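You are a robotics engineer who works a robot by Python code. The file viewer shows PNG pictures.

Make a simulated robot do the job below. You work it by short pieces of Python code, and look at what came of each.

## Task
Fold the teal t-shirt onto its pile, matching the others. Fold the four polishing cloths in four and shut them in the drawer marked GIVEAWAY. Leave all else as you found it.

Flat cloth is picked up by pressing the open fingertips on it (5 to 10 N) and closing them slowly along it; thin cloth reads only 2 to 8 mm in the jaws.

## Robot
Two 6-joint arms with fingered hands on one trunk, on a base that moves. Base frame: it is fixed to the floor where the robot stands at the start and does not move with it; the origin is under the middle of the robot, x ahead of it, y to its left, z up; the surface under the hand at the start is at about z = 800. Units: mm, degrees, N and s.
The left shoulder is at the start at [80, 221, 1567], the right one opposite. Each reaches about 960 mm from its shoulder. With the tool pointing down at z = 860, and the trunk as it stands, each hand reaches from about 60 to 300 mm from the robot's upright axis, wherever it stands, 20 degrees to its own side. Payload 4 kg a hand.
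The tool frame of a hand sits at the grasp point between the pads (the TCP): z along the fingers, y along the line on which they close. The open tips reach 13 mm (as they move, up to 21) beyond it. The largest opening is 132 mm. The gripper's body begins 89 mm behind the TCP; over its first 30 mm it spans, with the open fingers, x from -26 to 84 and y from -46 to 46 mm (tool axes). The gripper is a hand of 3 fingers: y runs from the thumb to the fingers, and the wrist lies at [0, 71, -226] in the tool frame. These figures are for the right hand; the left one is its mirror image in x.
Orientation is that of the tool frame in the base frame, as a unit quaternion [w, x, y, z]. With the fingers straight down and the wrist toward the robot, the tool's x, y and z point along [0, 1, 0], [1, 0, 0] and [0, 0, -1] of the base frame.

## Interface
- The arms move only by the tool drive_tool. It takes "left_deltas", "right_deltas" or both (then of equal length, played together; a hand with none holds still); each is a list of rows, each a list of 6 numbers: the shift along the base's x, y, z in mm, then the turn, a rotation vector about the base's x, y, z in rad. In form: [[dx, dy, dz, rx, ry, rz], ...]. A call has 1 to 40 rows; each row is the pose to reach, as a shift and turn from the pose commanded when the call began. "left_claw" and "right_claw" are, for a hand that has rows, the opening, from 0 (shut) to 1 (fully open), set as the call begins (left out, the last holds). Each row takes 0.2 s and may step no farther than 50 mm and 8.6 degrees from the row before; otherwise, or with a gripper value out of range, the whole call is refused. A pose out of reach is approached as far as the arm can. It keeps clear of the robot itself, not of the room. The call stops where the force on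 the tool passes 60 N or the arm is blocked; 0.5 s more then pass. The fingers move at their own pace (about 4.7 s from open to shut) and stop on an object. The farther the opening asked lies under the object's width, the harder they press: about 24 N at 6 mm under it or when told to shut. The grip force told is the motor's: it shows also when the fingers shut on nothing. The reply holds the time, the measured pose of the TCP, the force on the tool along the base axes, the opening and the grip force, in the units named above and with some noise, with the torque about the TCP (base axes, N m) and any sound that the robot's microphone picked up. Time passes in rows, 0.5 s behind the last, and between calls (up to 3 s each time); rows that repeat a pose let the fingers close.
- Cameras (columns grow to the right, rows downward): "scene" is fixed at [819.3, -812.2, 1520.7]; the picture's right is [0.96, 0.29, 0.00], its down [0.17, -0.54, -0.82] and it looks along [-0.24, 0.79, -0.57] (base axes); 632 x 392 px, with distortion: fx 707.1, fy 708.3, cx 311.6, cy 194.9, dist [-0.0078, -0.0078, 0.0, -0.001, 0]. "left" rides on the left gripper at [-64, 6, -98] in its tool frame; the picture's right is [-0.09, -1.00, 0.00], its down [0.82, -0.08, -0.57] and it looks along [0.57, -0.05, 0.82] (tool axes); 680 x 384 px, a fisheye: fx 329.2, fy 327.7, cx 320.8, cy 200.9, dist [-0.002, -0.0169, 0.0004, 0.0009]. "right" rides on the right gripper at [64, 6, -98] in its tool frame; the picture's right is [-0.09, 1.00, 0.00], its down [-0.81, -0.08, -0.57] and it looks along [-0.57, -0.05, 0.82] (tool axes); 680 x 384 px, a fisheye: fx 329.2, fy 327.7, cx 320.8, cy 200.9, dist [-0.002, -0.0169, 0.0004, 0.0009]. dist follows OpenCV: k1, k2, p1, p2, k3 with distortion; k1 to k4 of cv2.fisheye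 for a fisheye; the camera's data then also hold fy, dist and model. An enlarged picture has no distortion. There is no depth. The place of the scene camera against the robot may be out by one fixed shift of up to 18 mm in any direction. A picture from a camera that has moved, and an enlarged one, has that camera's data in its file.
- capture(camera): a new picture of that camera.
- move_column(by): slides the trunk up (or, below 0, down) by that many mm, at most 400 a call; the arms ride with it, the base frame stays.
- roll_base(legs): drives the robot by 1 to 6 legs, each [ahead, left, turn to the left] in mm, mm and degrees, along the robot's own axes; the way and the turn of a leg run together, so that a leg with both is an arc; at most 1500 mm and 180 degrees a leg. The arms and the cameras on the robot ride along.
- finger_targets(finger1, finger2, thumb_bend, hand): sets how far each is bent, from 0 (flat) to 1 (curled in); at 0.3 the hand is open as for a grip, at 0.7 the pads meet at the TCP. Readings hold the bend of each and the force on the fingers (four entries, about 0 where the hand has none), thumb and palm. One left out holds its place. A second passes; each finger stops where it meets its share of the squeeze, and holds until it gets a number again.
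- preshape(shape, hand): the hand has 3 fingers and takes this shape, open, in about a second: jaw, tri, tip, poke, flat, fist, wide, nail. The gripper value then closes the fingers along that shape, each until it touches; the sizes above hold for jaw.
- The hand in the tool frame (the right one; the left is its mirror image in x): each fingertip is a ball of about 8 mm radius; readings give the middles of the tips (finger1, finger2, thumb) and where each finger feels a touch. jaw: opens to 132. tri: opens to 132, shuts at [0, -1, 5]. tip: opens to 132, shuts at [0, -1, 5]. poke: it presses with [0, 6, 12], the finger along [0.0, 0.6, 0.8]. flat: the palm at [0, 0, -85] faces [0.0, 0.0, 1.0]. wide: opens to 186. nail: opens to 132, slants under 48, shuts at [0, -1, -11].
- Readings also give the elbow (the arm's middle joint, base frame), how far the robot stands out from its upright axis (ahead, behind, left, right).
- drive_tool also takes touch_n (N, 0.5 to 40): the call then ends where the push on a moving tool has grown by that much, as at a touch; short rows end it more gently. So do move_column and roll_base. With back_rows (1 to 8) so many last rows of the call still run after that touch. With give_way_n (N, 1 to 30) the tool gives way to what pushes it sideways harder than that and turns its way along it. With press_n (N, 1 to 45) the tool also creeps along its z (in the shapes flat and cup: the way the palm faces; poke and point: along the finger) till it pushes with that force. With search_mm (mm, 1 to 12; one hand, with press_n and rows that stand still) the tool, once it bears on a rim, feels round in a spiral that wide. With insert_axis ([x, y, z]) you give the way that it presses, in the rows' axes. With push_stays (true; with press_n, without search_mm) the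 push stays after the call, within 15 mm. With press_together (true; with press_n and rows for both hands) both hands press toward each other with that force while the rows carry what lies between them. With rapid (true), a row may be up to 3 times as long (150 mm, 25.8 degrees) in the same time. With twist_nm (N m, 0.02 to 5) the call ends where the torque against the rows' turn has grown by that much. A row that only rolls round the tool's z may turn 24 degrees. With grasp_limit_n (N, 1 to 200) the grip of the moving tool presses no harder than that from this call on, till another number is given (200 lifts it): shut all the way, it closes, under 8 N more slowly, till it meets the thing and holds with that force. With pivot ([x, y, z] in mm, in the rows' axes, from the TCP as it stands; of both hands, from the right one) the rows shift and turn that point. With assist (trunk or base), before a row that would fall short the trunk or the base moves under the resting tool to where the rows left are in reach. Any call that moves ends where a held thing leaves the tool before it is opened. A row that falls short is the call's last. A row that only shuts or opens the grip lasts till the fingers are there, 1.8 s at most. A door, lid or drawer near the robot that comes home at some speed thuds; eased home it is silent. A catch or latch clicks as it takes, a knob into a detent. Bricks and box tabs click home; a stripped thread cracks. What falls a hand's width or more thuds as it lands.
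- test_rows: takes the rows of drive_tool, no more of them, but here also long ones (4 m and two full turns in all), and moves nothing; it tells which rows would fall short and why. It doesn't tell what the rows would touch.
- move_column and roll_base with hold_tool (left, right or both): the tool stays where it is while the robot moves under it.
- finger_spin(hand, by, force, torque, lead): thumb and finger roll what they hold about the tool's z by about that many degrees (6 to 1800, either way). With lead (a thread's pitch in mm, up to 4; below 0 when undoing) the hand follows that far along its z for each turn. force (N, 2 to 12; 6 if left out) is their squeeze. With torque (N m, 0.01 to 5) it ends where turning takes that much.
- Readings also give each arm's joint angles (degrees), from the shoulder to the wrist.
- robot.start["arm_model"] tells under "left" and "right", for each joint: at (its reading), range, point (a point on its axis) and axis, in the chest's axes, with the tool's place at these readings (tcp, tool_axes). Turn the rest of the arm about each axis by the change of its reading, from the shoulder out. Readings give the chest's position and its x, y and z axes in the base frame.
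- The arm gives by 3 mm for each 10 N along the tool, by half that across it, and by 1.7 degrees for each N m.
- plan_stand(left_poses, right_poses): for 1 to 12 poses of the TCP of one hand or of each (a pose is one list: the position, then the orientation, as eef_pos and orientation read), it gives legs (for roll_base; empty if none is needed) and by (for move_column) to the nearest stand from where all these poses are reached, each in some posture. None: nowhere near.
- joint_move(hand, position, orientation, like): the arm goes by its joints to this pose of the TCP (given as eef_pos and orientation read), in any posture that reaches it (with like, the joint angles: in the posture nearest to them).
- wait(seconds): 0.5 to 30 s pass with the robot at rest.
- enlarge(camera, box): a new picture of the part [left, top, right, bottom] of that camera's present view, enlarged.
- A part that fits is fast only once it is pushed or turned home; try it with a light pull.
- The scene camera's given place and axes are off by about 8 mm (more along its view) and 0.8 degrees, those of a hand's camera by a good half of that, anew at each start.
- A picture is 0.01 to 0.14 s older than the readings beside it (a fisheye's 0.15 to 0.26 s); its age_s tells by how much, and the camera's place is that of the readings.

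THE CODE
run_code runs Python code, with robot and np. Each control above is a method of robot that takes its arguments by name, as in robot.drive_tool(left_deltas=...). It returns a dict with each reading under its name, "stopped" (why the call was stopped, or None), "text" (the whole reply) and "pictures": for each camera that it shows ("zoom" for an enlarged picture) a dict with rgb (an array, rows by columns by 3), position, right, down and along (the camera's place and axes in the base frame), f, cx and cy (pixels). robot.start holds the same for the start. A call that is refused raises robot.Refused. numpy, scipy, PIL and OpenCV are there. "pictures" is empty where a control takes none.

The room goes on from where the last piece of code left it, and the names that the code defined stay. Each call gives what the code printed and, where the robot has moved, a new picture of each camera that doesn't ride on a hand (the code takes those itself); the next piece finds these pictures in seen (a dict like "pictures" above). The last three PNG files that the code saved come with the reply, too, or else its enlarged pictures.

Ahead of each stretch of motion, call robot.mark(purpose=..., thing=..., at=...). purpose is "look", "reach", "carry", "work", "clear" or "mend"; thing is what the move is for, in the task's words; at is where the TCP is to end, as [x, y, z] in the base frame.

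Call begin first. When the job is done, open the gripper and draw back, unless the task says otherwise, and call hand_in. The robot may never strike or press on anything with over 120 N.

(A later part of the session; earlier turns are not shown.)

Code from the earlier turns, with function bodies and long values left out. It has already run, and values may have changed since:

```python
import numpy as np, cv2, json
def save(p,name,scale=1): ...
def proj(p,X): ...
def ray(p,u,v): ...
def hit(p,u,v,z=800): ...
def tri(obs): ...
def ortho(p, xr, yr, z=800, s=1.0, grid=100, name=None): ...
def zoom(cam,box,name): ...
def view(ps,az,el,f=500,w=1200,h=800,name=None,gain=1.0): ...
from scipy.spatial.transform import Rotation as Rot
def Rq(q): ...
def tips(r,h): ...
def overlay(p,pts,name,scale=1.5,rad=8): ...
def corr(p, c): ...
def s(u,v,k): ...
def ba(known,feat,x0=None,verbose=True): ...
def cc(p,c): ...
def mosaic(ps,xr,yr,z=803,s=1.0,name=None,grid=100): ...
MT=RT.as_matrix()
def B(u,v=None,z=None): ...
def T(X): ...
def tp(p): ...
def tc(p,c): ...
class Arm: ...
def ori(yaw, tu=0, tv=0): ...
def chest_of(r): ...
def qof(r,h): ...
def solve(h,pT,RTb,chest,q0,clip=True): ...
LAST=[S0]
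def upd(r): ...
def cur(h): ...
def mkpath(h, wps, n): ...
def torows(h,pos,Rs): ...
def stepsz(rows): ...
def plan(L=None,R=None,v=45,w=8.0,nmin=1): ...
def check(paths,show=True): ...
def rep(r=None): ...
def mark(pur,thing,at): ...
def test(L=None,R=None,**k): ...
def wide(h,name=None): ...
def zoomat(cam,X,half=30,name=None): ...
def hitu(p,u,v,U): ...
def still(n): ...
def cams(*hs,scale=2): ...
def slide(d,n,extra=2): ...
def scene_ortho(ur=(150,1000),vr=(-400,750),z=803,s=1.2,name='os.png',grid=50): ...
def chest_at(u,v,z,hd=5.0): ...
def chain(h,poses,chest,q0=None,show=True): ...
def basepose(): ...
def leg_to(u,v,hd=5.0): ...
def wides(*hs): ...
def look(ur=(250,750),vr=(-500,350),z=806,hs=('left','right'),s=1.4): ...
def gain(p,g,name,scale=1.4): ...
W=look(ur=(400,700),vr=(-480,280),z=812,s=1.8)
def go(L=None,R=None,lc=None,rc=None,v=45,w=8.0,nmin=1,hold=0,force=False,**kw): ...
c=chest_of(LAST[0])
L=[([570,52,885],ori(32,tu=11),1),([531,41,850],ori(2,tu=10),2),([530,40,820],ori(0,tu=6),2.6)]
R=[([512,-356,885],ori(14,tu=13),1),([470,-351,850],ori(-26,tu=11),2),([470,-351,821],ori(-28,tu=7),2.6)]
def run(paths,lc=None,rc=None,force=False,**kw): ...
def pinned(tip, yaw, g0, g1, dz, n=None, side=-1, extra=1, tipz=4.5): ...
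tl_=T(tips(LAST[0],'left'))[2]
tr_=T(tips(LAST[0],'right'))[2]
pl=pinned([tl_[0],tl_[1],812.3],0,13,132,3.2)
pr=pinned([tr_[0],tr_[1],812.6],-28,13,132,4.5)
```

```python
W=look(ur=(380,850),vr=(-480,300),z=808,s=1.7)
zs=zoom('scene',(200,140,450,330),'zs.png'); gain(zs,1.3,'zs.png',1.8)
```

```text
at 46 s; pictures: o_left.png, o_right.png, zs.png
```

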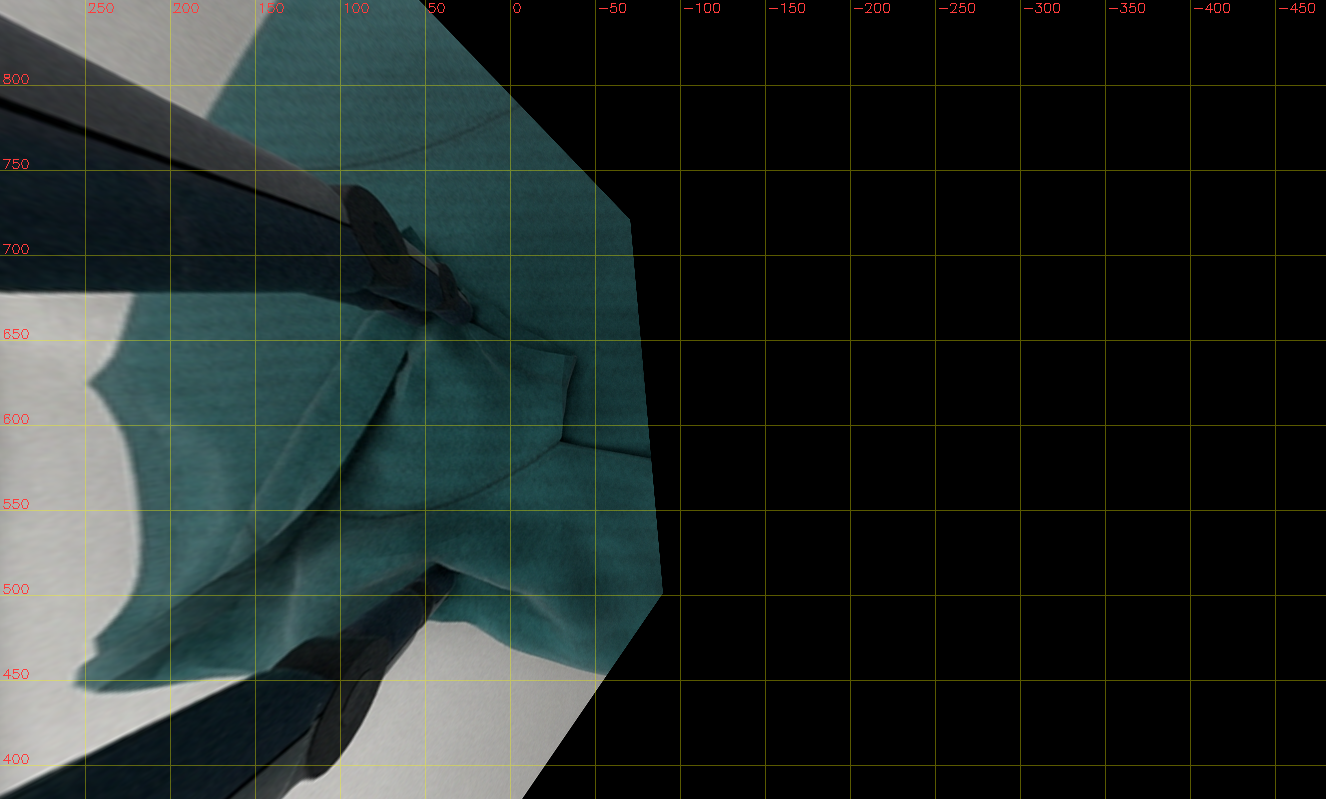

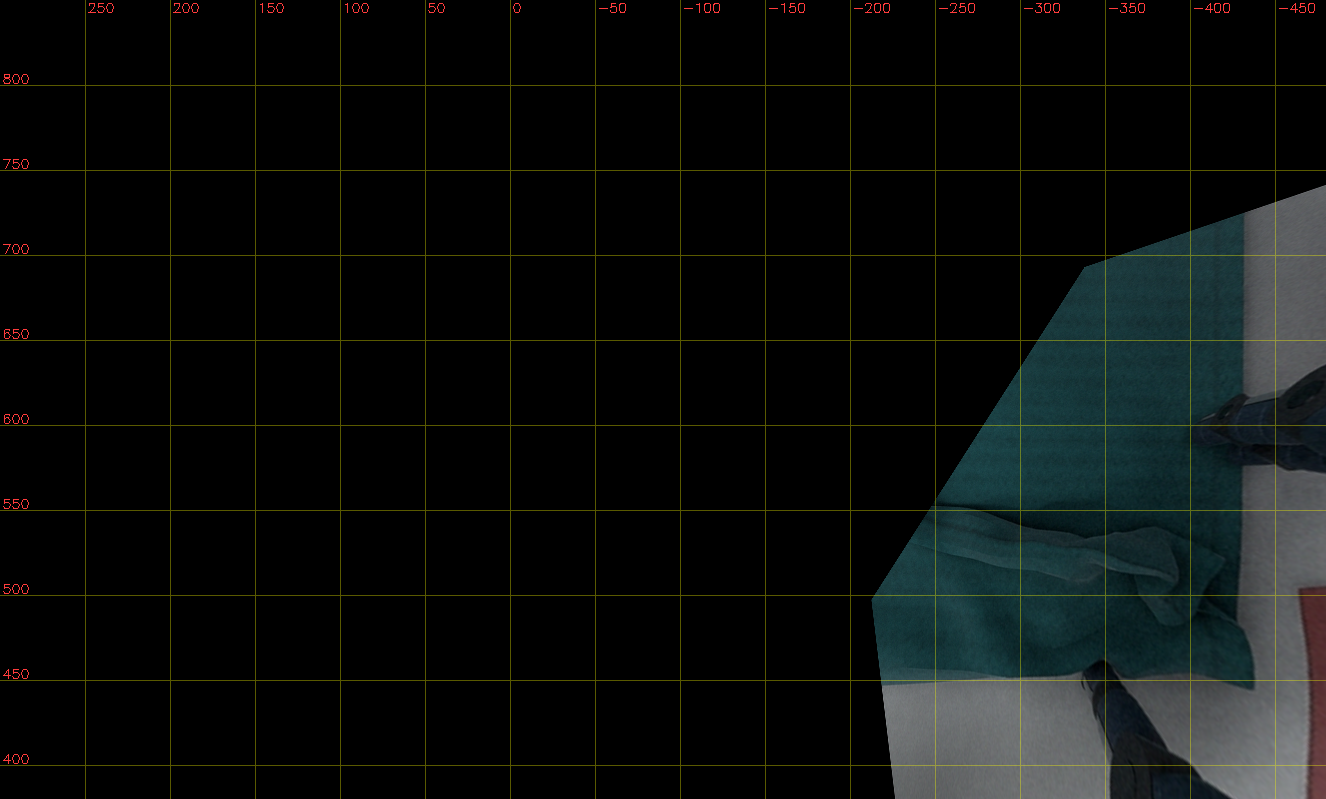

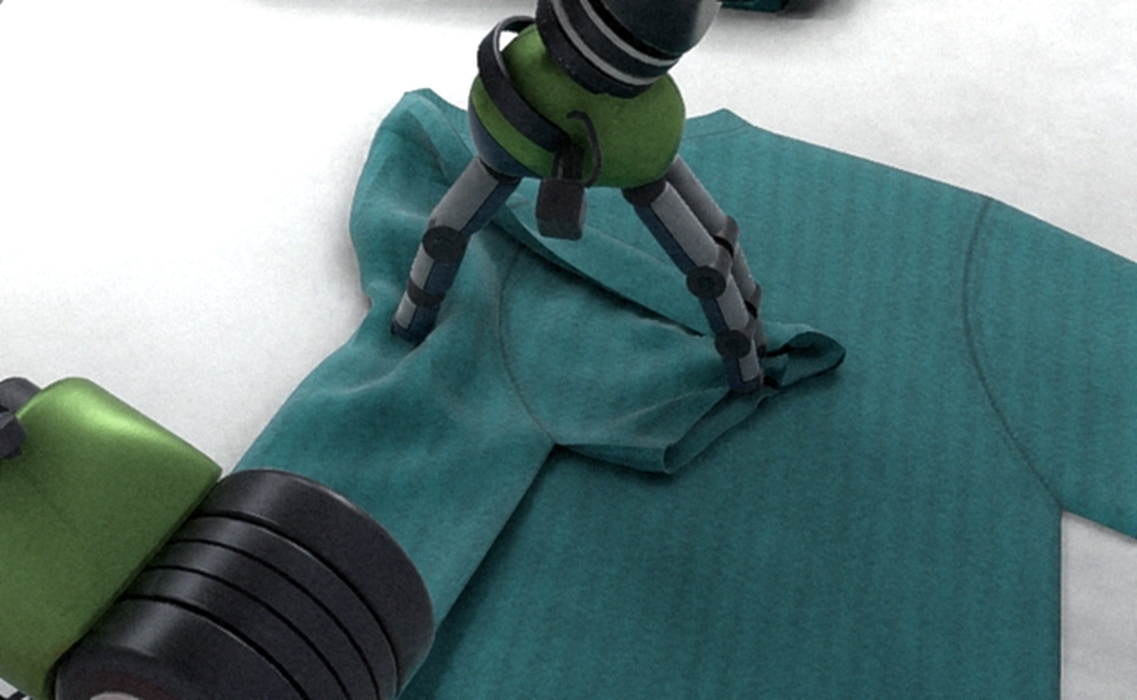

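```python
def at_tip(tip,R,off): return np.array(tip,float)-R@np.array(off,float)
off=[0,-75,4]
t0=T(tips(LAST[0],'left'))[2]; print(t0)
Ra=ori(0,tu=9)
L=[(at_tip(t0+[0,0,-1],Ra,off),Ra,1),(at_tip(t0+[-42,0,-1],Ra,off),Ra,3),(at_tip(t0+[-42,0,18],Ra,off),Ra,3.7),([600,45,885],ori(5,tu=16),5)]
R=[([521,-379,850],ori(-26,tu=9),1.5),([510,-372,880],ori(-15,tu=16),5)]
mark('mend','teal t-shirt',[600,45,885])
go(L,R,v=14,w=3)
W=look(ur=(380,850),vr=(-480,300),z=808,s=1.7)
zs=zoom('scene',(200,140,450,330),'zs.png'); gain(zs,1.3,'zs.png',1.8)
```

```text
[513.3  39.4 812.5]
t 50.2 stopped None base [195.9, -84.3, 5.2] chest [196.7, -80.9, 1566.6]
  left [600.4  45.9 884.7] y ['0.96', '0.09', '0.27'] z ['0.27', '0.00', '-0.96'] F [-0.4, -0.4, 0.0] gap 131.8 grip 0.1 q [ -12.   -4.   89.    8. -108.   18.]
  right [ 511.3 -371.9  880.4] y ['0.93', '-0.26', '0.26'] z ['0.27', '0.01', '-0.96'] F [0.2, -0.8, -0.5] gap 131.1 grip 0.0 q [  17.  -18.  100.    3. -108.   -3.]
at 50 s; pictures: scene, o_left.png, o_right.png, zs.png
```

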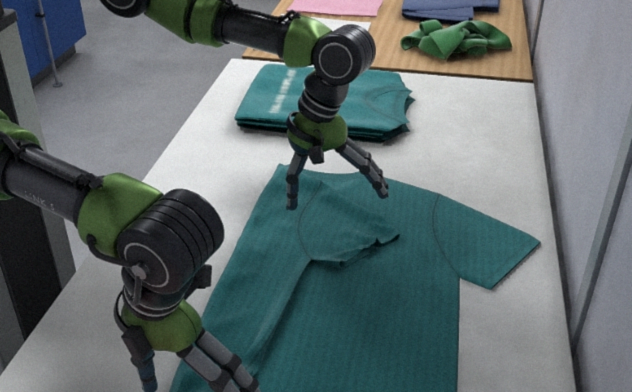

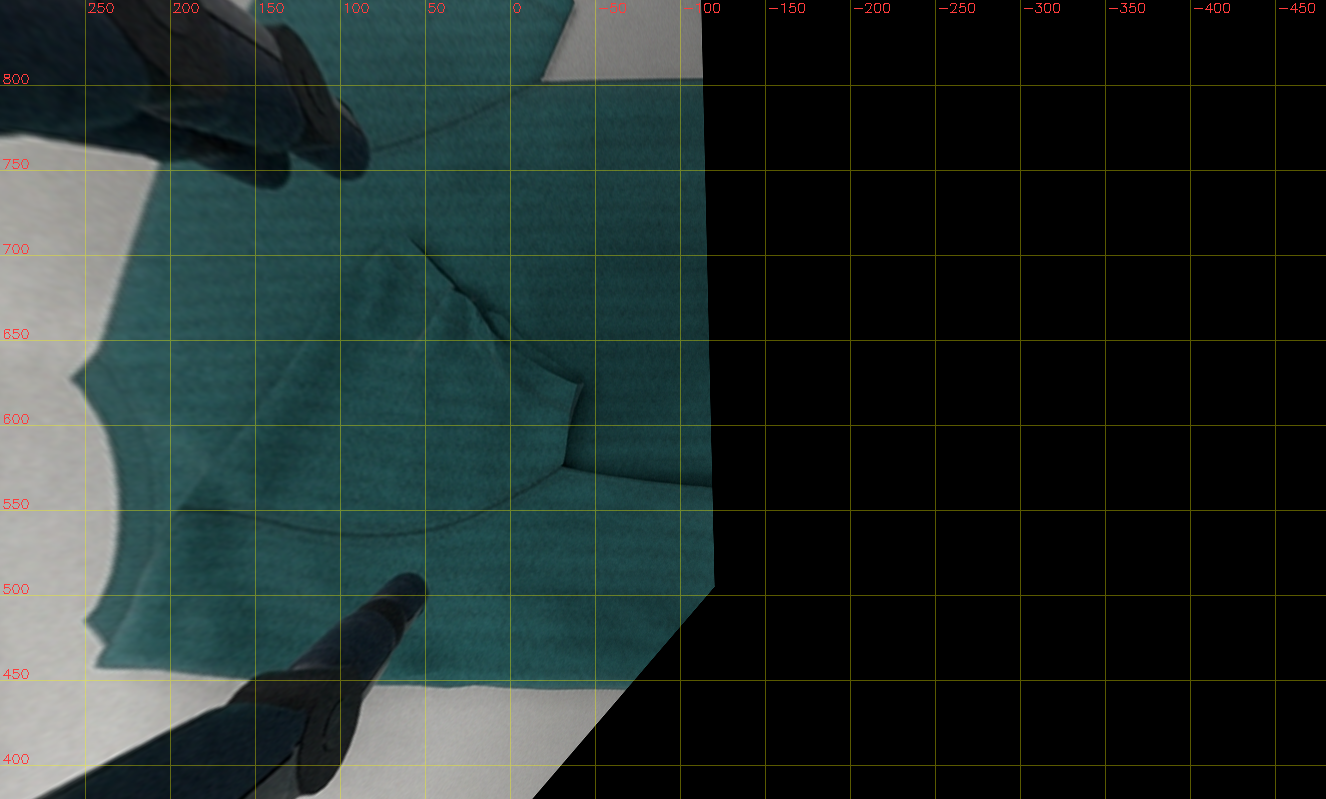

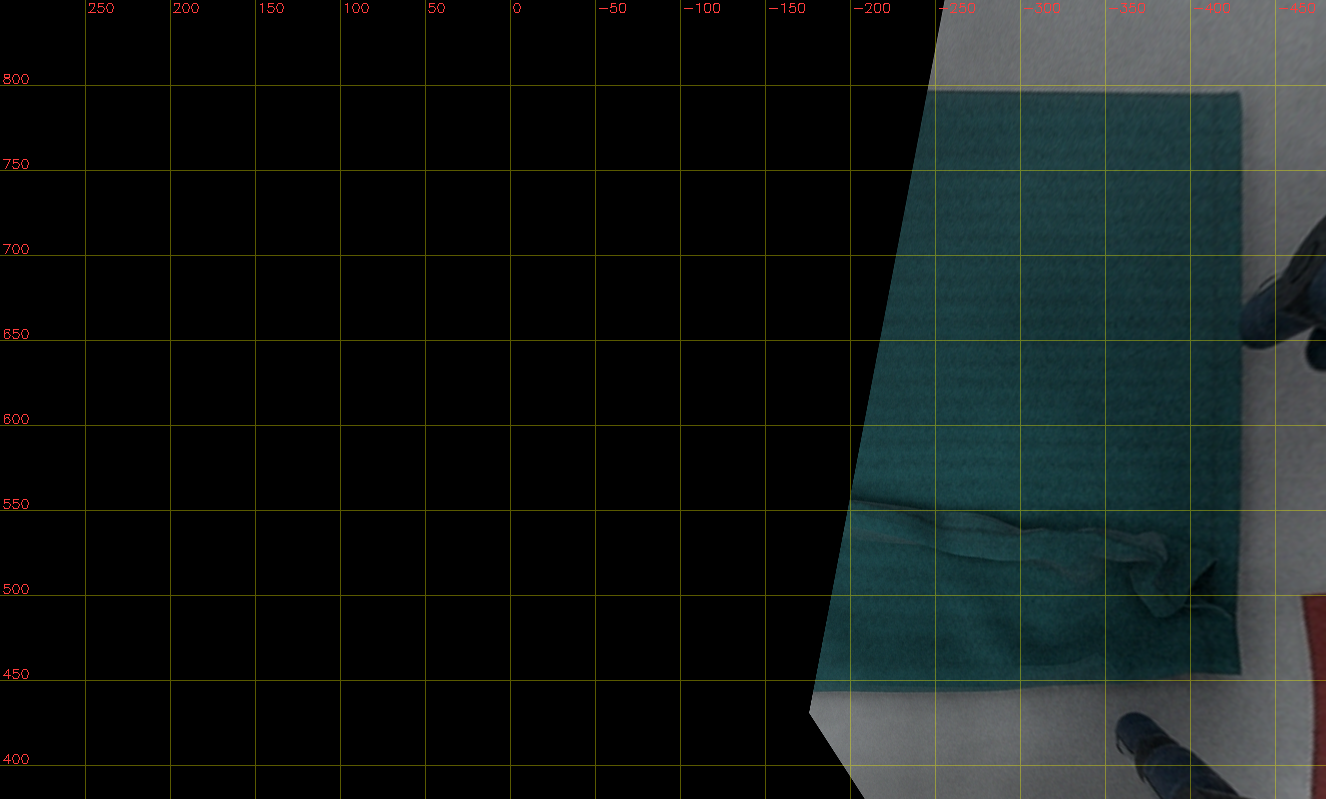

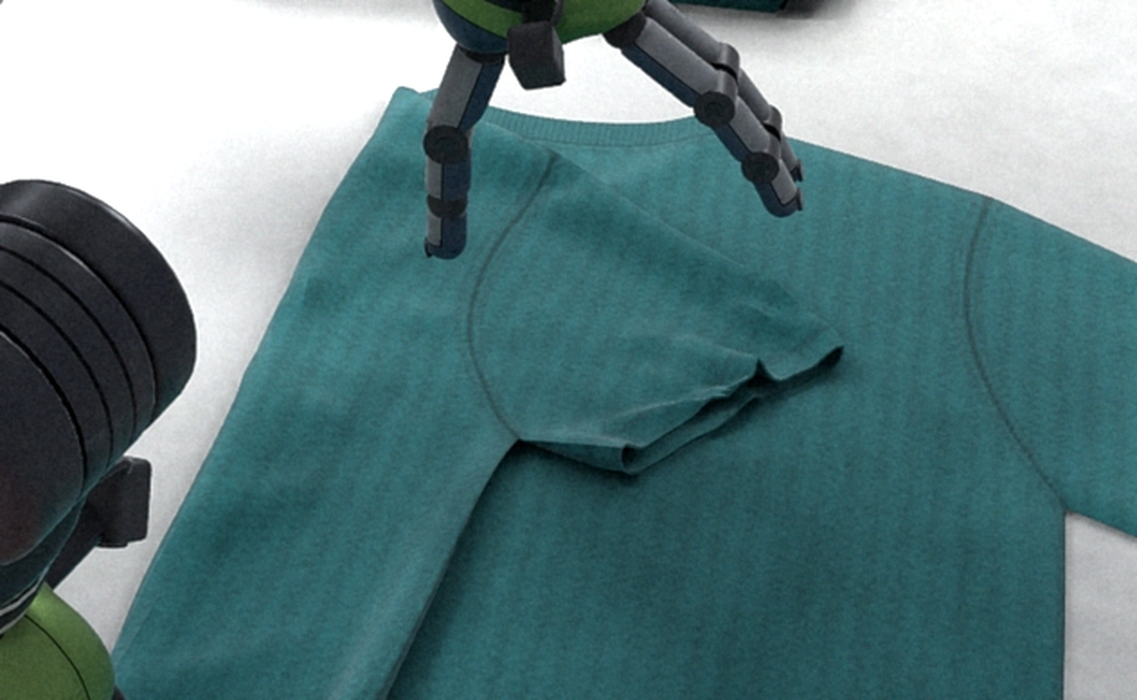

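```python
mark('mend','teal t-shirt',[497,-25,818])
L=[([560,20,875],ori(40,tu=8),1),([497,-25,845],ori(90),2),([497,-25,817.5],ori(90),2.5)]
R=[([590,-270,868],ori(10,tu=10),1),([665,-185,840],ori(30,tu=1),2),([665,-185,814],ori(30),2.5)]
go(L,R,v=30)
print(LAST[0]['left_wrist_torque'],LAST[0]['right_wrist_torque'])
W0=look(ur=(380,850),vr=(-480,300),z=808,s=1.7,hs=('left',))
```

```text
t 54.7 stopped None base [195.9, -84.3, 5.2] chest [197.0, -80.0, 1566.7]
  left [496.5 -25.1 817.8] y ['-0.00', '1.00', '0.00'] z ['0.00', '0.00', '-1.00'] F [-0.2, 0.3, 1.3] gap 131.7 grip 0.1 q [-19. -16.  86.  43. -63.  91.]
  right [ 664.6 -184.2  814.8] y ['0.87', '0.50', '0.00'] z ['0.00', '-0.00', '-1.00'] F [0.6, -0.4, 3.6] gap 131.1 grip 0.1 q [-20.  30.  26.  -6. -96.  -8.]
[-0.01, -0.03, 0.02] [0.01, 0.01, -0.01]
at 55 s; pictures: scene, o_left.png
```

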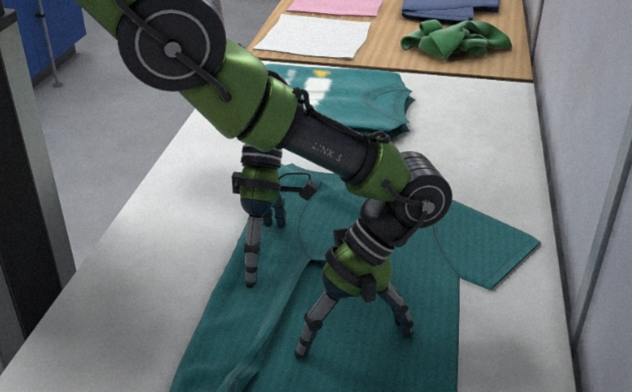

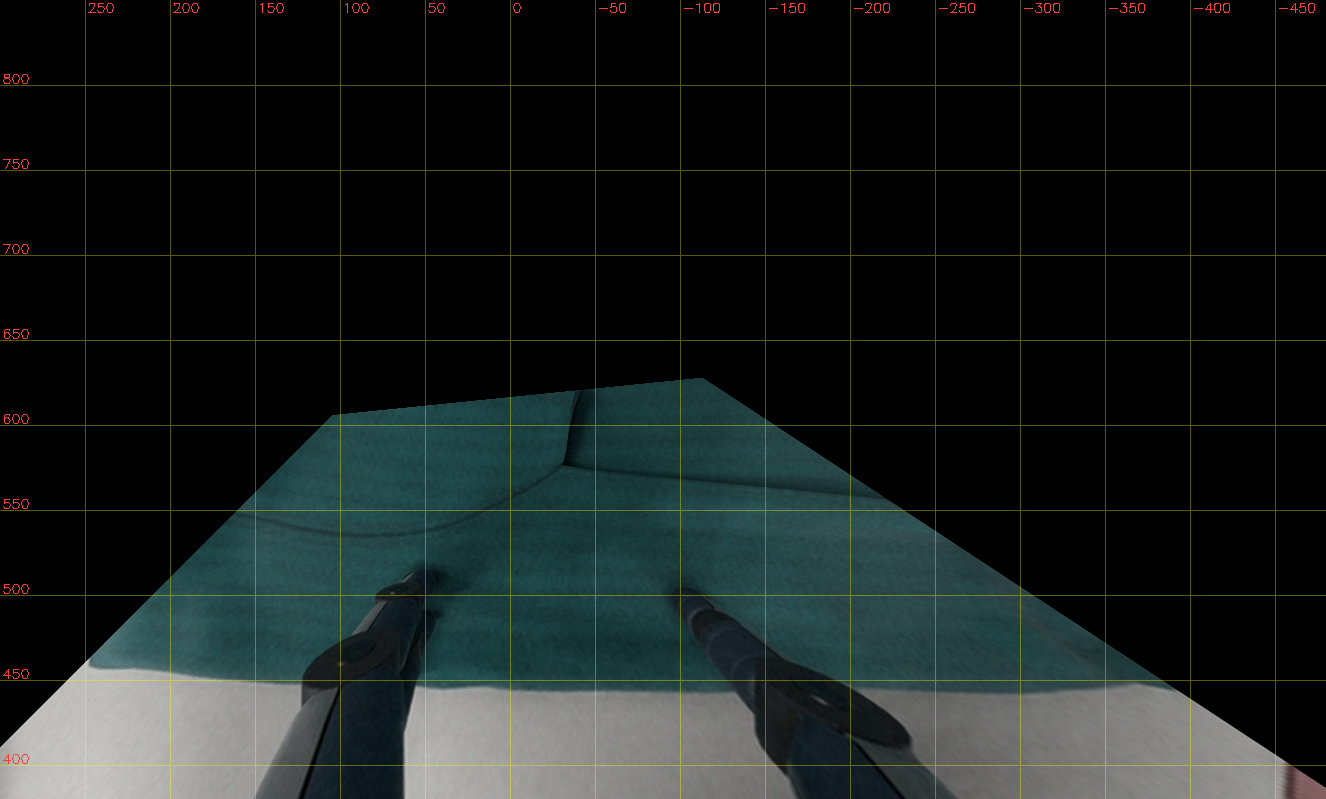

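```python
def rowsd(ds): return [list(map(float,np.r_[B(d),0,0,0])) for d in ds]
mark('mend','teal t-shirt',[466,-25,817])
dl=[[0,0,-0.6],[-3,0,-0.6],[-9,0,-0.6],[-16,0,-0.6],[-23,0,-0.6],[-30,0,-0.6]]
r=upd(robot.drive_tool(left_deltas=rowsd(dl),right_deltas=rowsd([[0,0,-2]]*len(dl)))); rep(r)
W1=look(ur=(380,850),vr=(-480,300),z=808,s=1.7,hs=('left',))
scene_ortho(ur=(350,1000),vr=(-350,350),z=806,s=1.5);
```

```text
t 56.4 stopped None base [195.9, -84.3, 5.1] chest [196.4, -80.0, 1566.7]
  left [467.2 -24.9 817.2] y ['-0.00', '1.00', '0.00'] z ['0.00', '0.00', '-1.00'] F [2.7, 0.8, 2.2] gap 131.2 grip 0.0 q [-22. -20.  89.  43. -60.  92.]
  right [ 665.2 -183.7  814.5] y ['0.86', '0.50', '0.00'] z ['0.00', '-0.00', '-1.00'] F [-0.3, -0.1, 9.0] gap 132.0 grip 0.0 q [-20.  31.  25.  -6. -95.  -8.]
at 57 s; pictures: scene, o_left.png, os.png
```

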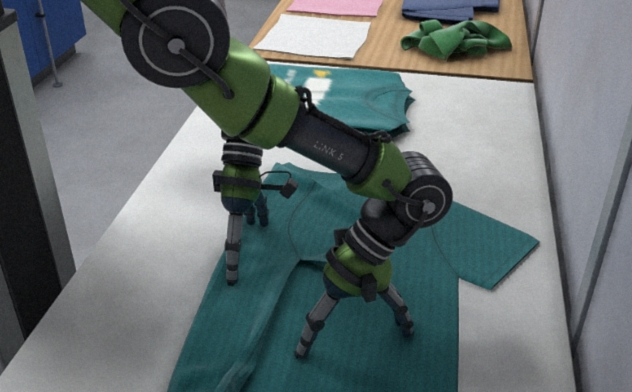

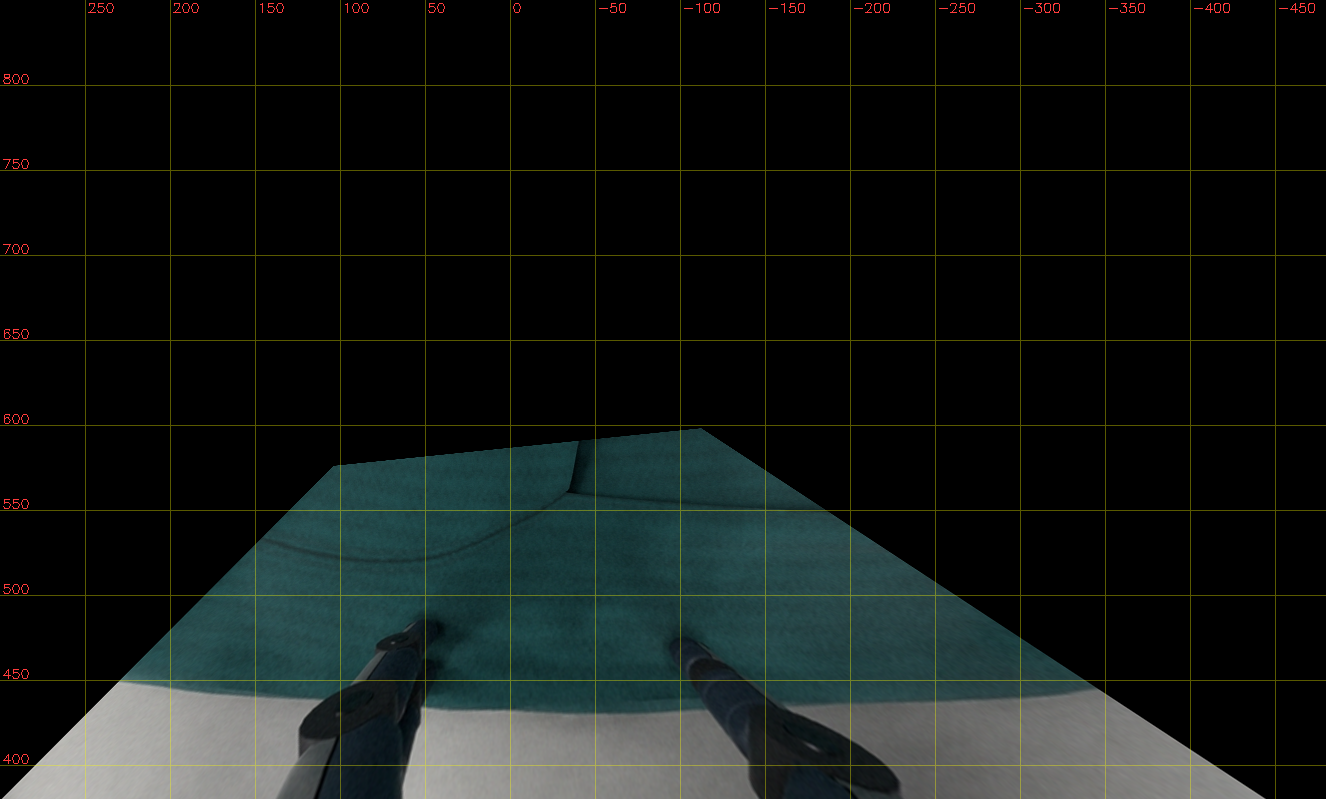

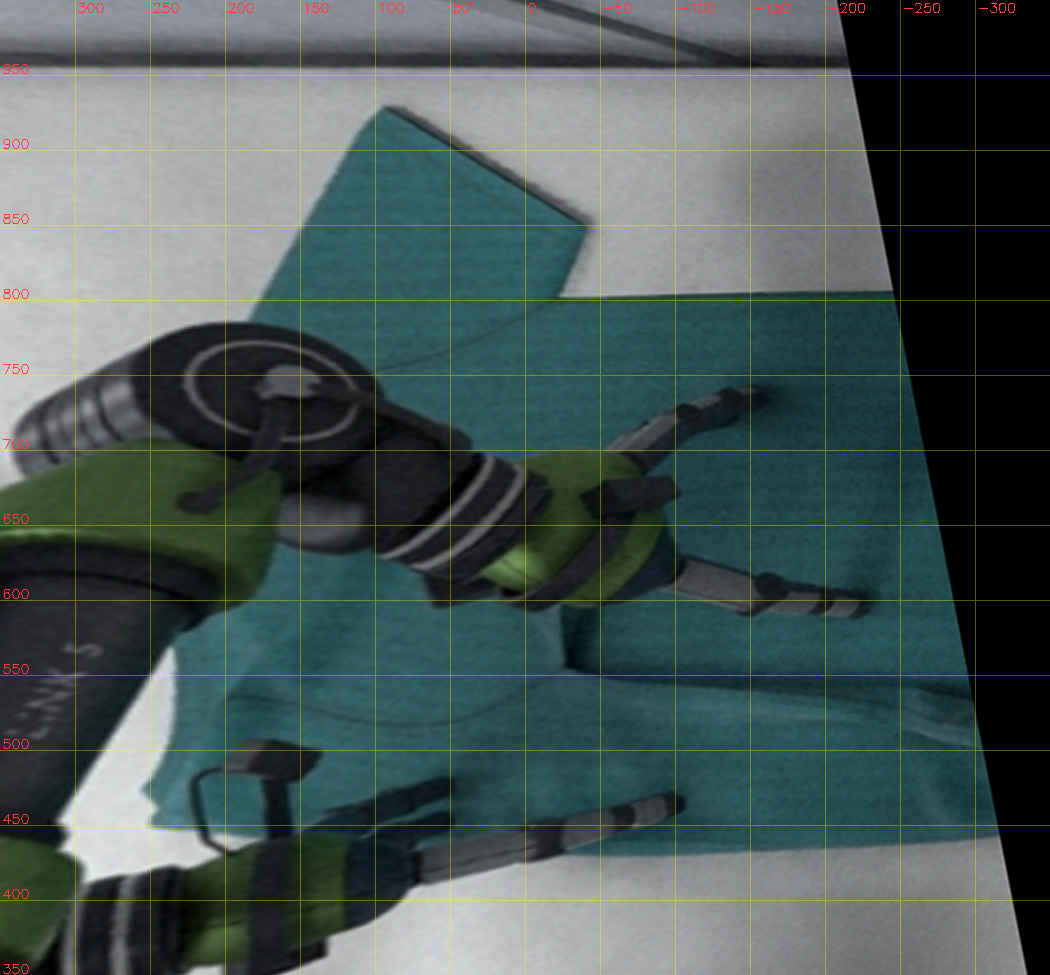

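```python
def tilted(yaw,tilt):
    # yaw of tool y; then tilt about the tool's x so that the fingers point toward -y by 'tilt' (wrist leads along +y)
    Rz=Rot.from_rotvec([0,0,np.radians(yaw)]).as_matrix()
    return Rz@ori(0,tu=-tilt)
def rv(a): return Rot.from_rotvec([0,-np.radians(a),0]).as_matrix()   # fingers swing toward +u
def far_path(p0,M,yaw0,ph,tilt_end=45,zend=828,k=0.92,twist=1.0):
    r=p0[0]-M; f=ph/180
    pos=np.array([M+r*np.cos(np.radians(ph))*(1-0.06*np.sin(np.radians(ph))),p0[1],p0[2]+(zend-p0[2])*f+k*r*np.sin(np.radians(ph))])
    a=(180-yaw0)*twist   # cuff slant
    # ridge direction of the flap as it turns
    c=rv(ph)@np.array([np.sin(np.radians(a)),np.cos(np.radians(a)),0])
    yaw=180-np.degrees(np.arctan2(c[0],c[1]))-(180-yaw0)*(1-twist); roll=np.degrees(np.arcsin(c[2]))*0.6
    t=tilt_end*np.clip((f-0.3)/0.7,0,1)
    R=Rot.from_rotvec([0,0,np.radians(yaw)]).as_matrix()@Rot.from_rotvec([np.radians(-roll),0,0]).as_matrix()@ori(0,tu=-t)
    return pos,R
for z in(1470,1420):
    c=chest_at(188,-101,z); print(z)
    q=chain('left',[([600,40,880],ori(100)),([750,50,880],ori(125)),([868,54,816],ori(149))],c,show=False)
    chain('left',[far_path([853,62,816],717,149.4,ph) for ph in range(0,181,20)],c,q)
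    q=chain('right',[([665,-200,880],ori(60)),([720,-300,880],ori(110)),([770,-400,816],ori(150))],c,show=False)
    chain('right',[far_path([757,-392,816],717,155,ph,twist=0.5) for ph in range(0,181,20)],c,q)
```

```text
1470
   left [853.  62. 816.] [ -2.  27.  50.  26. -44. 138.] e 0 m 34 elbow [ 467.  111. 1154.] wrist [ 792.   98. 1042.]
   left [842.  62. 860.] [ -5.  20.  68.  14. -50. 148.] e 0 m 24 elbow [ 429.  105. 1133.] wrist [ 769.   76. 1085.]
   left [817.  62. 899.] [ -8.  15.  82.   2. -55. 159.] e 0 m 13 elbow [ 394.  101. 1118.] wrist [ 734.   50. 1120.]
   left [781.  62. 928.] [-12.   8.  94. -10. -59. 172.] e 0 m 0 elbow [ 354.  100. 1105.] wrist [ 688.   27. 1143.]
   left [739.  62. 945.] [-17.   1. 104. -24. -59. 173.] e 53 m -1 elbow [ 303.  107. 1096.] wrist [ 628.    7. 1147.]
   left [695.  62. 946.] [-24.  -5. 109. -40. -61. 173.] e 126 m -1 elbow [ 267.  118. 1094.] wrist [ 578.  -20. 1142.]
   left [653.  62. 932.] [-32.  -9. 110. -55. -66. 173.] e 201 m -1 elbow [ 247.  130. 1094.] wrist [ 539.  -51. 1125.]
   left [617.  62. 906.] [-40. -10. 106. -68. -72. 173.] e 275 m -1 elbow [ 244.  136. 1094.] wrist [ 507.  -85. 1093.]
   left [592.  62. 869.] [-48.  -8.  96. -78. -78. 173.] e 346 m -1 elbow [ 256.  129. 1094.] wrist [ 485. -123. 1045.]
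   left [581.  62. 828.] [-53.  -1.  78. -86. -83. 173.] e 421 m -1 elbow [ 283.   94. 1095.] wrist [ 477. -166.  980.]
   right [ 757. -392.  816.] [   5.    8.   77.  -17.  -49. -153.] e 0 m 19 elbow [ 356. -331. 1105.] wrist [ 693. -362. 1042.]
   right [ 754. -392.  830.] [   7.    7.   81.  -12.  -50. -157.] e 0 m 15 elbow [ 347. -332. 1103.] wrist [ 685. -372. 1055.]
   right [ 746. -392.  842.] [   8.    5.   85.   -7.  -51. -162.] e 0 m 10 elbow [ 335. -333. 1101.] wrist [ 674. -383. 1067.]
   right [ 736. -392.  852.] [  10.    2.   90.   -2.  -50. -168.] e 0 m 4 elbow [ 315. -331. 1097.] wrist [ 653. -390. 1073.]
   right [ 724. -392.  858.] [  11.   -4.   95.    3.  -42. -173.] e 6 m -1 elbow [ 277. -325. 1094.] wrist [ 614. -391. 1067.]
   right [ 710. -392.  859.] [  13.   -9.   99.   11.  -34. -173.] e 45 m -1 elbow [ 244. -317. 1094.] wrist [ 577. -394. 1055.]
   right [ 698. -392.  856.] [  16.  -13.  100.   26.  -26. -173.] e 110 m -1 elbow [ 219. -309. 1096.] wrist [ 546. -400. 1042.]
   right [ 688. -392.  849.] [  22.  -15.  101.   51.  -25. -173.] e 220 m -1 elbow [ 208. -299. 1098.] wrist [ 521. -427. 1037.]
   right [ 680. -392.  839.] [  35.  -14.   97.   78.  -35. -173.] e 337 m -1 elbow [ 220. -292. 1097.] wrist [ 496. -483. 1021.]
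   right [ 677. -392.  828.] [  46.  -10.   86.   96.  -46. -173.] e 424 m -1 elbow [ 246. -304. 1094.] wrist [ 471. -538.  979.]
1420
   left [853.  62. 816.] [ -2.  24.  63.  22. -53. 144.] e 0 m 28 elbow [ 453.  112. 1095.] wrist [ 792.   98. 1042.]
   left [842.  62. 860.] [ -5.  20.  77.  13. -58. 151.] e 0 m 21 elbow [ 426.  106. 1081.] wrist [ 769.   76. 1085.]
   left [817.  62. 899.] [ -8.  15.  89.   2. -64. 160.] e 0 m 12 elbow [ 398.  100. 1069.] wrist [ 734.   50. 1120.]
   left [781.  62. 928.] [-12.  10. 101.  -9. -67. 170.] e 0 m 2 elbow [ 363.   98. 1058.] wrist [ 688.   27. 1143.]
   left [739.  62. 945.] [-17.   2. 111. -22. -66. 173.] e 39 m -1 elbow [ 313.  105. 1047.] wrist [ 628.    7. 1146.]
   left [695.  62. 946.] [-24.  -4. 117. -37. -67. 173.] e 103 m -1 elbow [ 273.  116. 1044.] wrist [ 576.  -17. 1139.]
   left [653.  62. 932.] [-31.  -9. 118. -52. -70. 173.] e 174 m -1 elbow [ 247.  130. 1044.] wrist [ 533.  -44. 1121.]
   left [617.  62. 906.] [-39. -11. 115. -65. -74. 173.] e 245 m -1 elbow [ 236.  143. 1045.] wrist [ 499.  -73. 1090.]
   left [592.  62. 869.] [-47. -11. 107. -76. -79. 173.] e 314 m -1 elbow [ 240.  145. 1045.] wrist [ 475. -106. 1045.]
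   left [581.  62. 828.] [-53.  -7.  94. -85. -83. 173.] e 381 m -1 elbow [ 257.  128. 1044.] wrist [ 463. -142.  987.]
   right [ 757. -392.  816.] [   5.    8.   87.  -15.  -57. -156.] e 0 m 16 elbow [ 350. -330. 1054.] wrist [ 693. -362. 1042.]
   right [ 754. -392.  830.] [   7.    7.   90.  -11.  -58. -159.] e 0 m 13 elbow [ 343. -331. 1052.] wrist [ 685. -372. 1055.]
   right [ 746. -392.  842.] [   8.    5.   94.   -6.  -59. -163.] e 0 m 9 elbow [ 334. -332. 1050.] wrist [ 674. -383. 1067.]
   right [ 736. -392.  852.] [  10.    2.   98.   -1.  -58. -168.] e 0 m 4 elbow [ 315. -331. 1047.] wrist [ 653. -390. 1073.]
   right [ 724. -392.  858.] [  11.   -4.  104.    3.  -51. -173.] e 3 m -1 elbow [ 277. -325. 1044.] wrist [ 614. -391. 1067.]
   right [ 710. -392.  859.] [  13.   -9.  107.    9.  -42. -173.] e 36 m -1 elbow [ 242. -317. 1044.] wrist [ 577. -394. 1055.]
   right [ 698. -392.  856.] [  15.  -14.  109.   20.  -33. -173.] e 85 m -1 elbow [ 212. -308. 1047.] wrist [ 544. -398. 1039.]
   right [ 688. -392.  849.] [  19.  -17.  109.   38.  -28. -173.] e 165 m -1 elbow [ 194. -298. 1051.] wrist [ 518. -410. 1026.]
   right [ 680. -392.  839.] [  29.  -18.  108.   65.  -31. -173.] e 277 m -1 elbow [ 195. -284. 1052.] wrist [ 495. -448. 1017.]
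   right [ 677. -392.  828.] [  41.  -16.  102.   86.  -40. -173.] e 371 m -1 elbow [ 215. -280. 1049.] wrist [ 472. -500.  988.]
at 57 s; pictures: none, as the robot has not moved
```

```python
def far_path(p0,M,yaw0,ph,tilt_end=45,zend=828,k=0.92,yaw1=None):
    r=p0[0]-M; f=ph/180; yaw1=yaw0 if yaw1 is None else yaw1
    pos=np.array([M+r*np.cos(np.radians(ph))*(1-0.06*np.sin(np.radians(ph))),p0[1],p0[2]+(zend-p0[2])*f+k*r*np.sin(np.radians(ph))])
    t=tilt_end*np.clip((f-0.2)/0.8,0,1)
    return pos,rv(t)@ori(yaw0+(yaw1-yaw0)*f)
for z in(1450,1380):
    c=chest_at(188,-101,z); print(z)
    q=chain('left',[([600,40,880],ori(y,tu=20)) for y in(60,30,0,-30,-60,-90)]+[([750,50,880],ori(-125)),([894,80,816],ori(-163))],c,show=False)
    chain('left',[far_path([880,77,816],717,-163,ph) for ph in range(0,181,20)],c,q)
    q=chain('right',[([665,-300,880],ori(y,tu=20)) for y in(0,-30,-60,-90)]+[([720,-300,880],ori(-125)),([770,-400,816],ori(-165))],c,show=False)
    chain('right',[far_path([757,-400,816],717,-165,ph) for ph in range(0,181,20)],c,q)
```

```text
1450
   left [880.  77. 816.] [  -7.   31.   47.  -22.  -43. -145.] e 0 m 27 elbow [ 488.   94. 1149.] wrist [ 812.   56. 1042.]
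   left [867.  77. 869.] [  -7.   26.   64.  -19.  -54. -150.] e 0 m 22 elbow [ 459.   97. 1130.] wrist [ 799.   56. 1094.]
   left [837.  77. 915.] [  -7.   20.   81.  -17.  -63. -153.] e 0 m 19 elbow [ 424.   99. 1111.] wrist [ 764.   56. 1139.]
   left [794.  77. 950.] [  -8.   10.   99.  -18.  -66. -153.] e 0 m 19 elbow [ 366.  105. 1088.] wrist [ 698.   57. 1165.]
   left [744.  77. 969.] [ -10.   -0.  113.  -21.  -63. -151.] e 0 m 21 elbow [ 299.  114. 1075.] wrist [ 624.   56. 1172.]
   left [690.  77. 970.] [ -12.  -12.  122.  -26.  -56. -145.] e 0 m 25 elbow [ 224.  129. 1076.] wrist [ 549.   56. 1159.]
   left [640.  77. 954.] [ -16.  -24.  126.  -37.  -46. -132.] e 0 m 21 elbow [ 151.  153. 1092.] wrist [ 479.   56. 1126.]
   left [597.  77. 922.] [ -22.  -33.  123.  -59.  -38. -105.] e 0 m 24 elbow [ 102.  186. 1116.] wrist [ 419.   56. 1076.]
   left [567.  77. 878.] [-30. -37. 114. -87. -40. -73.] e 0 m 29 elbow [  93.  219. 1129.] wrist [ 373.   56. 1012.]
   left [554.  77. 828.] [ -38.  -36.  100. -104.  -50.  -49.] e 0 m 30 elbow [ 115.  234. 1123.] wrist [347.  56. 940.]
   right [ 757. -400.  816.] [ 13.   9.  80.  22. -54. 145.] e 0 m 27 elbow [ 356. -343. 1086.] wrist [ 689. -418. 1042.]
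   right [ 754. -400.  830.] [ 13.   8.  83.  21. -57. 146.] e 0 m 26 elbow [ 351. -342. 1085.] wrist [ 686. -418. 1056.]
   right [ 746. -400.  842.] [ 13.   6.  88.  21. -58. 146.] e 0 m 26 elbow [ 339. -340. 1082.] wrist [ 673. -418. 1066.]
   right [ 736. -400.  852.] [ 14.   1.  94.  25. -54. 142.] e 0 m 30 elbow [ 306. -333. 1076.] wrist [ 639. -418. 1067.]
   right [ 724. -400.  858.] [ 16.  -4.  98.  30. -48. 137.] e 0 m 35 elbow [ 273. -324. 1074.] wrist [ 604. -418. 1060.]
   right [ 710. -400.  859.] [ 18.  -9. 101.  38. -42. 129.] e 0 m 43 elbow [ 242. -315. 1074.] wrist [ 569. -418. 1048.]
   right [ 698. -400.  856.] [ 19. -14. 102.  50. -37. 116.] e 0 m 45 elbow [ 216. -305. 1077.] wrist [ 537. -418. 1028.]
   right [ 688. -400.  849.] [ 22. -17. 100.  66. -33.  98.] e 0 m 47 elbow [ 197. -296. 1080.] wrist [ 509. -418. 1003.]
   right [ 680. -400.  839.] [ 24. -19.  96.  87. -33.  76.] e 0 m 47 elbow [ 187. -288. 1083.] wrist [ 486. -418.  972.]
   right [ 677. -400.  828.] [ 25. -19.  90. 106. -36.  56.] e 0 m 47 elbow [ 186. -285. 1083.] wrist [ 469. -418.  939.]
1380
   left [880.  77. 816.] [  -7.   28.   64.  -18.  -56. -151.] e 0 m 21 elbow [ 471.   96. 1068.] wrist [ 812.   56. 1042.]
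   left [867.  77. 869.] [  -7.   26.   76.  -16.  -65. -154.] e 0 m 18 elbow [ 459.   97. 1060.] wrist [ 799.   56. 1094.]
   left [837.  77. 915.] [  -7.   22.   90.  -16.  -74. -157.] e 0 m 15 elbow [ 436.   98. 1046.] wrist [ 764.   56. 1139.]
   left [794.  77. 950.] [  -8.   13.  107.  -17.  -76. -157.] e 0 m 15 elbow [ 387.  102. 1025.] wrist [ 698.   56. 1165.]
   left [744.  77. 969.] [ -10.    4.  121.  -19.  -75. -155.] e 0 m 17 elbow [ 326.  109. 1009.] wrist [ 624.   56. 1172.]
   left [690.  77. 970.] [ -12.   -8.  131.  -23.  -68. -151.] e 0 m 16 elbow [ 250.  123. 1004.] wrist [ 549.   56. 1159.]
   left [640.  77. 954.] [ -16.  -21.  136.  -31.  -56. -141.] e 0 m 11 elbow [ 166.  148. 1017.] wrist [ 479.   56. 1126.]
   left [597.  77. 922.] [ -22.  -34.  135.  -49.  -44. -120.] e 0 m 12 elbow [ 101.  186. 1046.] wrist [ 419.   56. 1076.]
   left [567.  77. 878.] [-30. -40. 127. -75. -42. -88.] e 0 m 20 elbow [  79.  227. 1069.] wrist [ 373.   56. 1012.]
   left [554.  77. 828.] [-38. -40. 114. -96. -48. -62.] e 0 m 26 elbow [  94.  250. 1070.] wrist [347.  56. 940.]
   right [ 757. -400.  816.] [ 13.   8.  92.  19. -65. 150.] e 0 m 22 elbow [ 354. -342. 1015.] wrist [ 689. -418. 1042.]
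   right [ 754. -400.  830.] [ 13.   8.  95.  19. -68. 151.] e 0 m 21 elbow [ 352. -342. 1015.] wrist [ 686. -418. 1056.]
   right [ 746. -400.  842.] [ 13.   7.  99.  19. -69. 151.] e 0 m 21 elbow [ 342. -340. 1013.] wrist [ 673. -418. 1066.]
   right [ 736. -400.  852.] [ 14.   2. 105.  22. -64. 148.] e 0 m 24 elbow [ 311. -334. 1007.] wrist [ 639. -418. 1067.]
   right [ 724. -400.  858.] [ 16.  -4. 109.  26. -59. 144.] e 0 m 28 elbow [ 277. -326. 1004.] wrist [ 604. -418. 1060.]
   right [ 710. -400.  859.] [ 18.  -9. 112.  32. -52. 138.] e 0 m 34 elbow [ 244. -316. 1004.] wrist [ 569. -418. 1048.]
   right [ 698. -400.  856.] [ 19. -14. 114.  40. -45. 129.] e 0 m 33 elbow [ 213. -304. 1007.] wrist [ 537. -418. 1028.]
   right [ 688. -400.  849.] [ 21. -18. 113.  53. -39. 115.] e 0 m 34 elbow [ 189. -292. 1012.] wrist [ 509. -418. 1003.]
   right [ 680. -400.  839.] [ 24. -21. 110.  70. -35.  96.] e 0 m 37 elbow [ 173. -282. 1017.] wrist [ 486. -418.  972.]
   right [ 677. -400.  828.] [ 25. -22. 105.  90. -35.  75.] e 0 m 42 elbow [ 166. -276. 1019.] wrist [ 469. -418.  939.]
at 57 s; pictures: none, as the robot has not moved
```

```python
mark('reach','teal t-shirt',[890,78,956])
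go([([475,-18,848],ori(76,tu=4))],[([663,-195,843],ori(20,tu=9))],v=20,w=6)
L=[([520,5,872],ori(45,tu=15),.9),([585,30,880],ori(0,tu=24),2.2),([680,55,900],ori(-70,tu=18),4.1),([800,70,930],ori(-125,tu=5),5.7),([890,78,956],ori(-163),6.9)]
R=[([668,-225,865],ori(0,tu=20),.9),([680,-270,875],ori(-36,tu=22),2.2),([710,-330,895],ori(-88,tu=15),4.1),([745,-378,925],ori(-132,tu=5),5.7),([772,-396,956],ori(-165),6.9)]
go(L,R,lc=0.29,rc=0.29,w=8.5)
mark('reach','teal t-shirt',[890,78,846])
r=upd(robot.move_column(by=-110)); rep(r)
W=wides('left','right')
ortho(W['left'],(700,1000),(-100,250),z=803,s=2.5,grid=50,name='o1.png'); ortho(W['right'],(650,950),(-520,-170),z=803,s=2.5,grid=50,name='o2.png');
```

```text
t 57.8 stopped None base [195.9, -84.3, 5.2] chest [197.5, -80.0, 1566.6]
  left [474.8 -17.7 847. ] y ['0.24', '0.97', '0.01'] z ['0.07', '-0.00', '-1.00'] F [-0.3, 0.6, -0.2] gap 131.7 grip 0.1 q [-19. -21.  95.  41. -72.  81.]
  right [ 662.7 -195.8  840.2] y ['0.93', '0.34', '0.15'] z ['0.16', '-0.00', '-0.99'] F [-0.3, -0.7, -0.3] gap 131.8 grip 0.0 q [ -19.   15.   57.   -3. -104.    0.]
left n 38 max err 0 min margin 11 q min [ -20.  -20.   50.  -42. -104. -146.] max [ -7.  32.  98.  40. -46.  78.] end [  -7.   32.   50.  -21.  -46. -146.]
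right n 38 max err 0 min margin 12 q min [ -18.    2.   59.   -2. -103.    2.] max [ 16.  14.  82.  43. -57. 147.] end [ 13.  10.  82.  21. -57. 147.]
left hand would fall short: row 27, 28, 29, 30, 31, 32, 33, 34, 35, 36, 37, 38 (row 27: joint 6 at its end (1 is at the shoulder); short by 4.0 mm and 82.0 degrees; another posture of the arm reaches the last pose; with assist the robot looks for a place from which the rows are in reach)
right hand would fall short: row 37, 38 (row 37: joint 5 at its end (1 is at the shoulder); short by 4.0 mm and 227.0 degrees; another posture of the arm reaches the last pose; with assist the robot looks for a place from which the rows are in reach)
Traceback (most recent call last):
  File "code43", line 6, in <module>
    go(L,R,lc=0.29,rc=0.29,w=8.5)
    ~~^^^^^^^^^^^^^^^^^^^^^^^^^^^
  File "code34", line 7, in go
    check(paths); print('\n'.join(l for l in t.split('\n') if 'fingertips at' not in l)); raise Exception('not in reach; nothing moved')
                                                                                          ^^^^^^^^^^^^^^^^^^^^^^^^^^^^^^^^^^^^^^^^^^^^^^
Exception: not in reach; nothing moved
at 58 s; pictures: scene
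```

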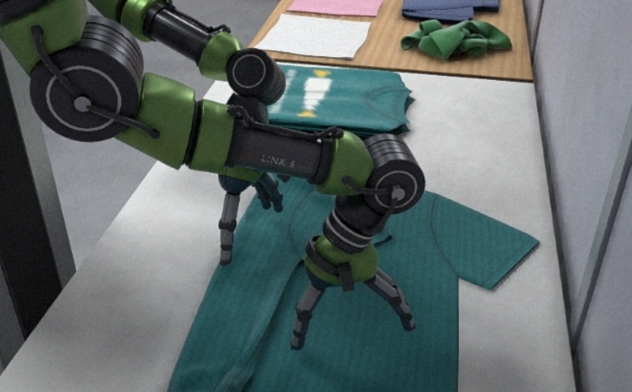

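```python
def torows(h,pos,Rs):
    p0,Rr=cur(h); out=[]; prev=np.zeros(3)
    for p,R in zip(pos,Rs):
        w=MT@Rot.from_matrix(R@Rr.T).as_rotvec(); a=np.linalg.norm(w)
        if a>1e-6:
            w2=w*(a-2*np.pi)/a
            if np.linalg.norm(w2-prev)<np.linalg.norm(w-prev): w=w2
        prev=w; out.append(list(map(float,np.r_[B(p-p0),w])))
    return out
go(L,R,lc=0.29,rc=0.29,w=8.5)
mark('reach','teal t-shirt',[890,78,846])
r=upd(robot.move_column(by=-110)); rep(r)
W=wides('left','right')
ortho(W['left'],(700,1000),(-100,250),z=803,s=2.5,grid=50,name='o1.png'); ortho(W['right'],(650,950),(-520,-170),z=803,s=2.5,grid=50,name='o2.png');
```

```text
t 66.0 stopped None base [195.9, -84.3, 5.2] chest [199.3, -80.8, 1566.6]
  left [890.2  77.3 956.1] y ['-0.96', '-0.30', '-0.00'] z ['-0.00', '0.00', '-1.00'] F [-0.4, -0.2, -0.4] gap 38.2 grip 0.1 q [  -7.   30.   53.  -21.  -48. -147.]
  right [ 771.5 -396.6  955.9] y ['-0.97', '-0.26', '0.00'] z ['-0.00', '0.00', '-1.00'] F [0.1, 0.0, 0.2] gap 38.2 grip 0.0 q [ 13.  10.  84.  21. -58. 147.]
t 68.0 stopped None base [195.9, -84.3, 5.2] chest [198.7, -80.9, 1456.9]
  left [890.2  77.2 846.5] y ['-0.96', '-0.30', '-0.00'] z ['-0.00', '0.00', '-1.00'] F [-0.1, 0.2, 0.1] gap 38.2 grip 0.1 q [  -7.   31.   52.  -21.  -47. -147.]
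  right [ 770.8 -396.1  846.8] y ['-0.96', '-0.26', '0.00'] z ['-0.00', '-0.00', '-1.00'] F [-0.1, -0.5, 0.1] gap 38.2 grip 0.2 q [ 13.  10.  84.  21. -58. 147.]
at 68 s; pictures: scene, o1.png, o2.png
```

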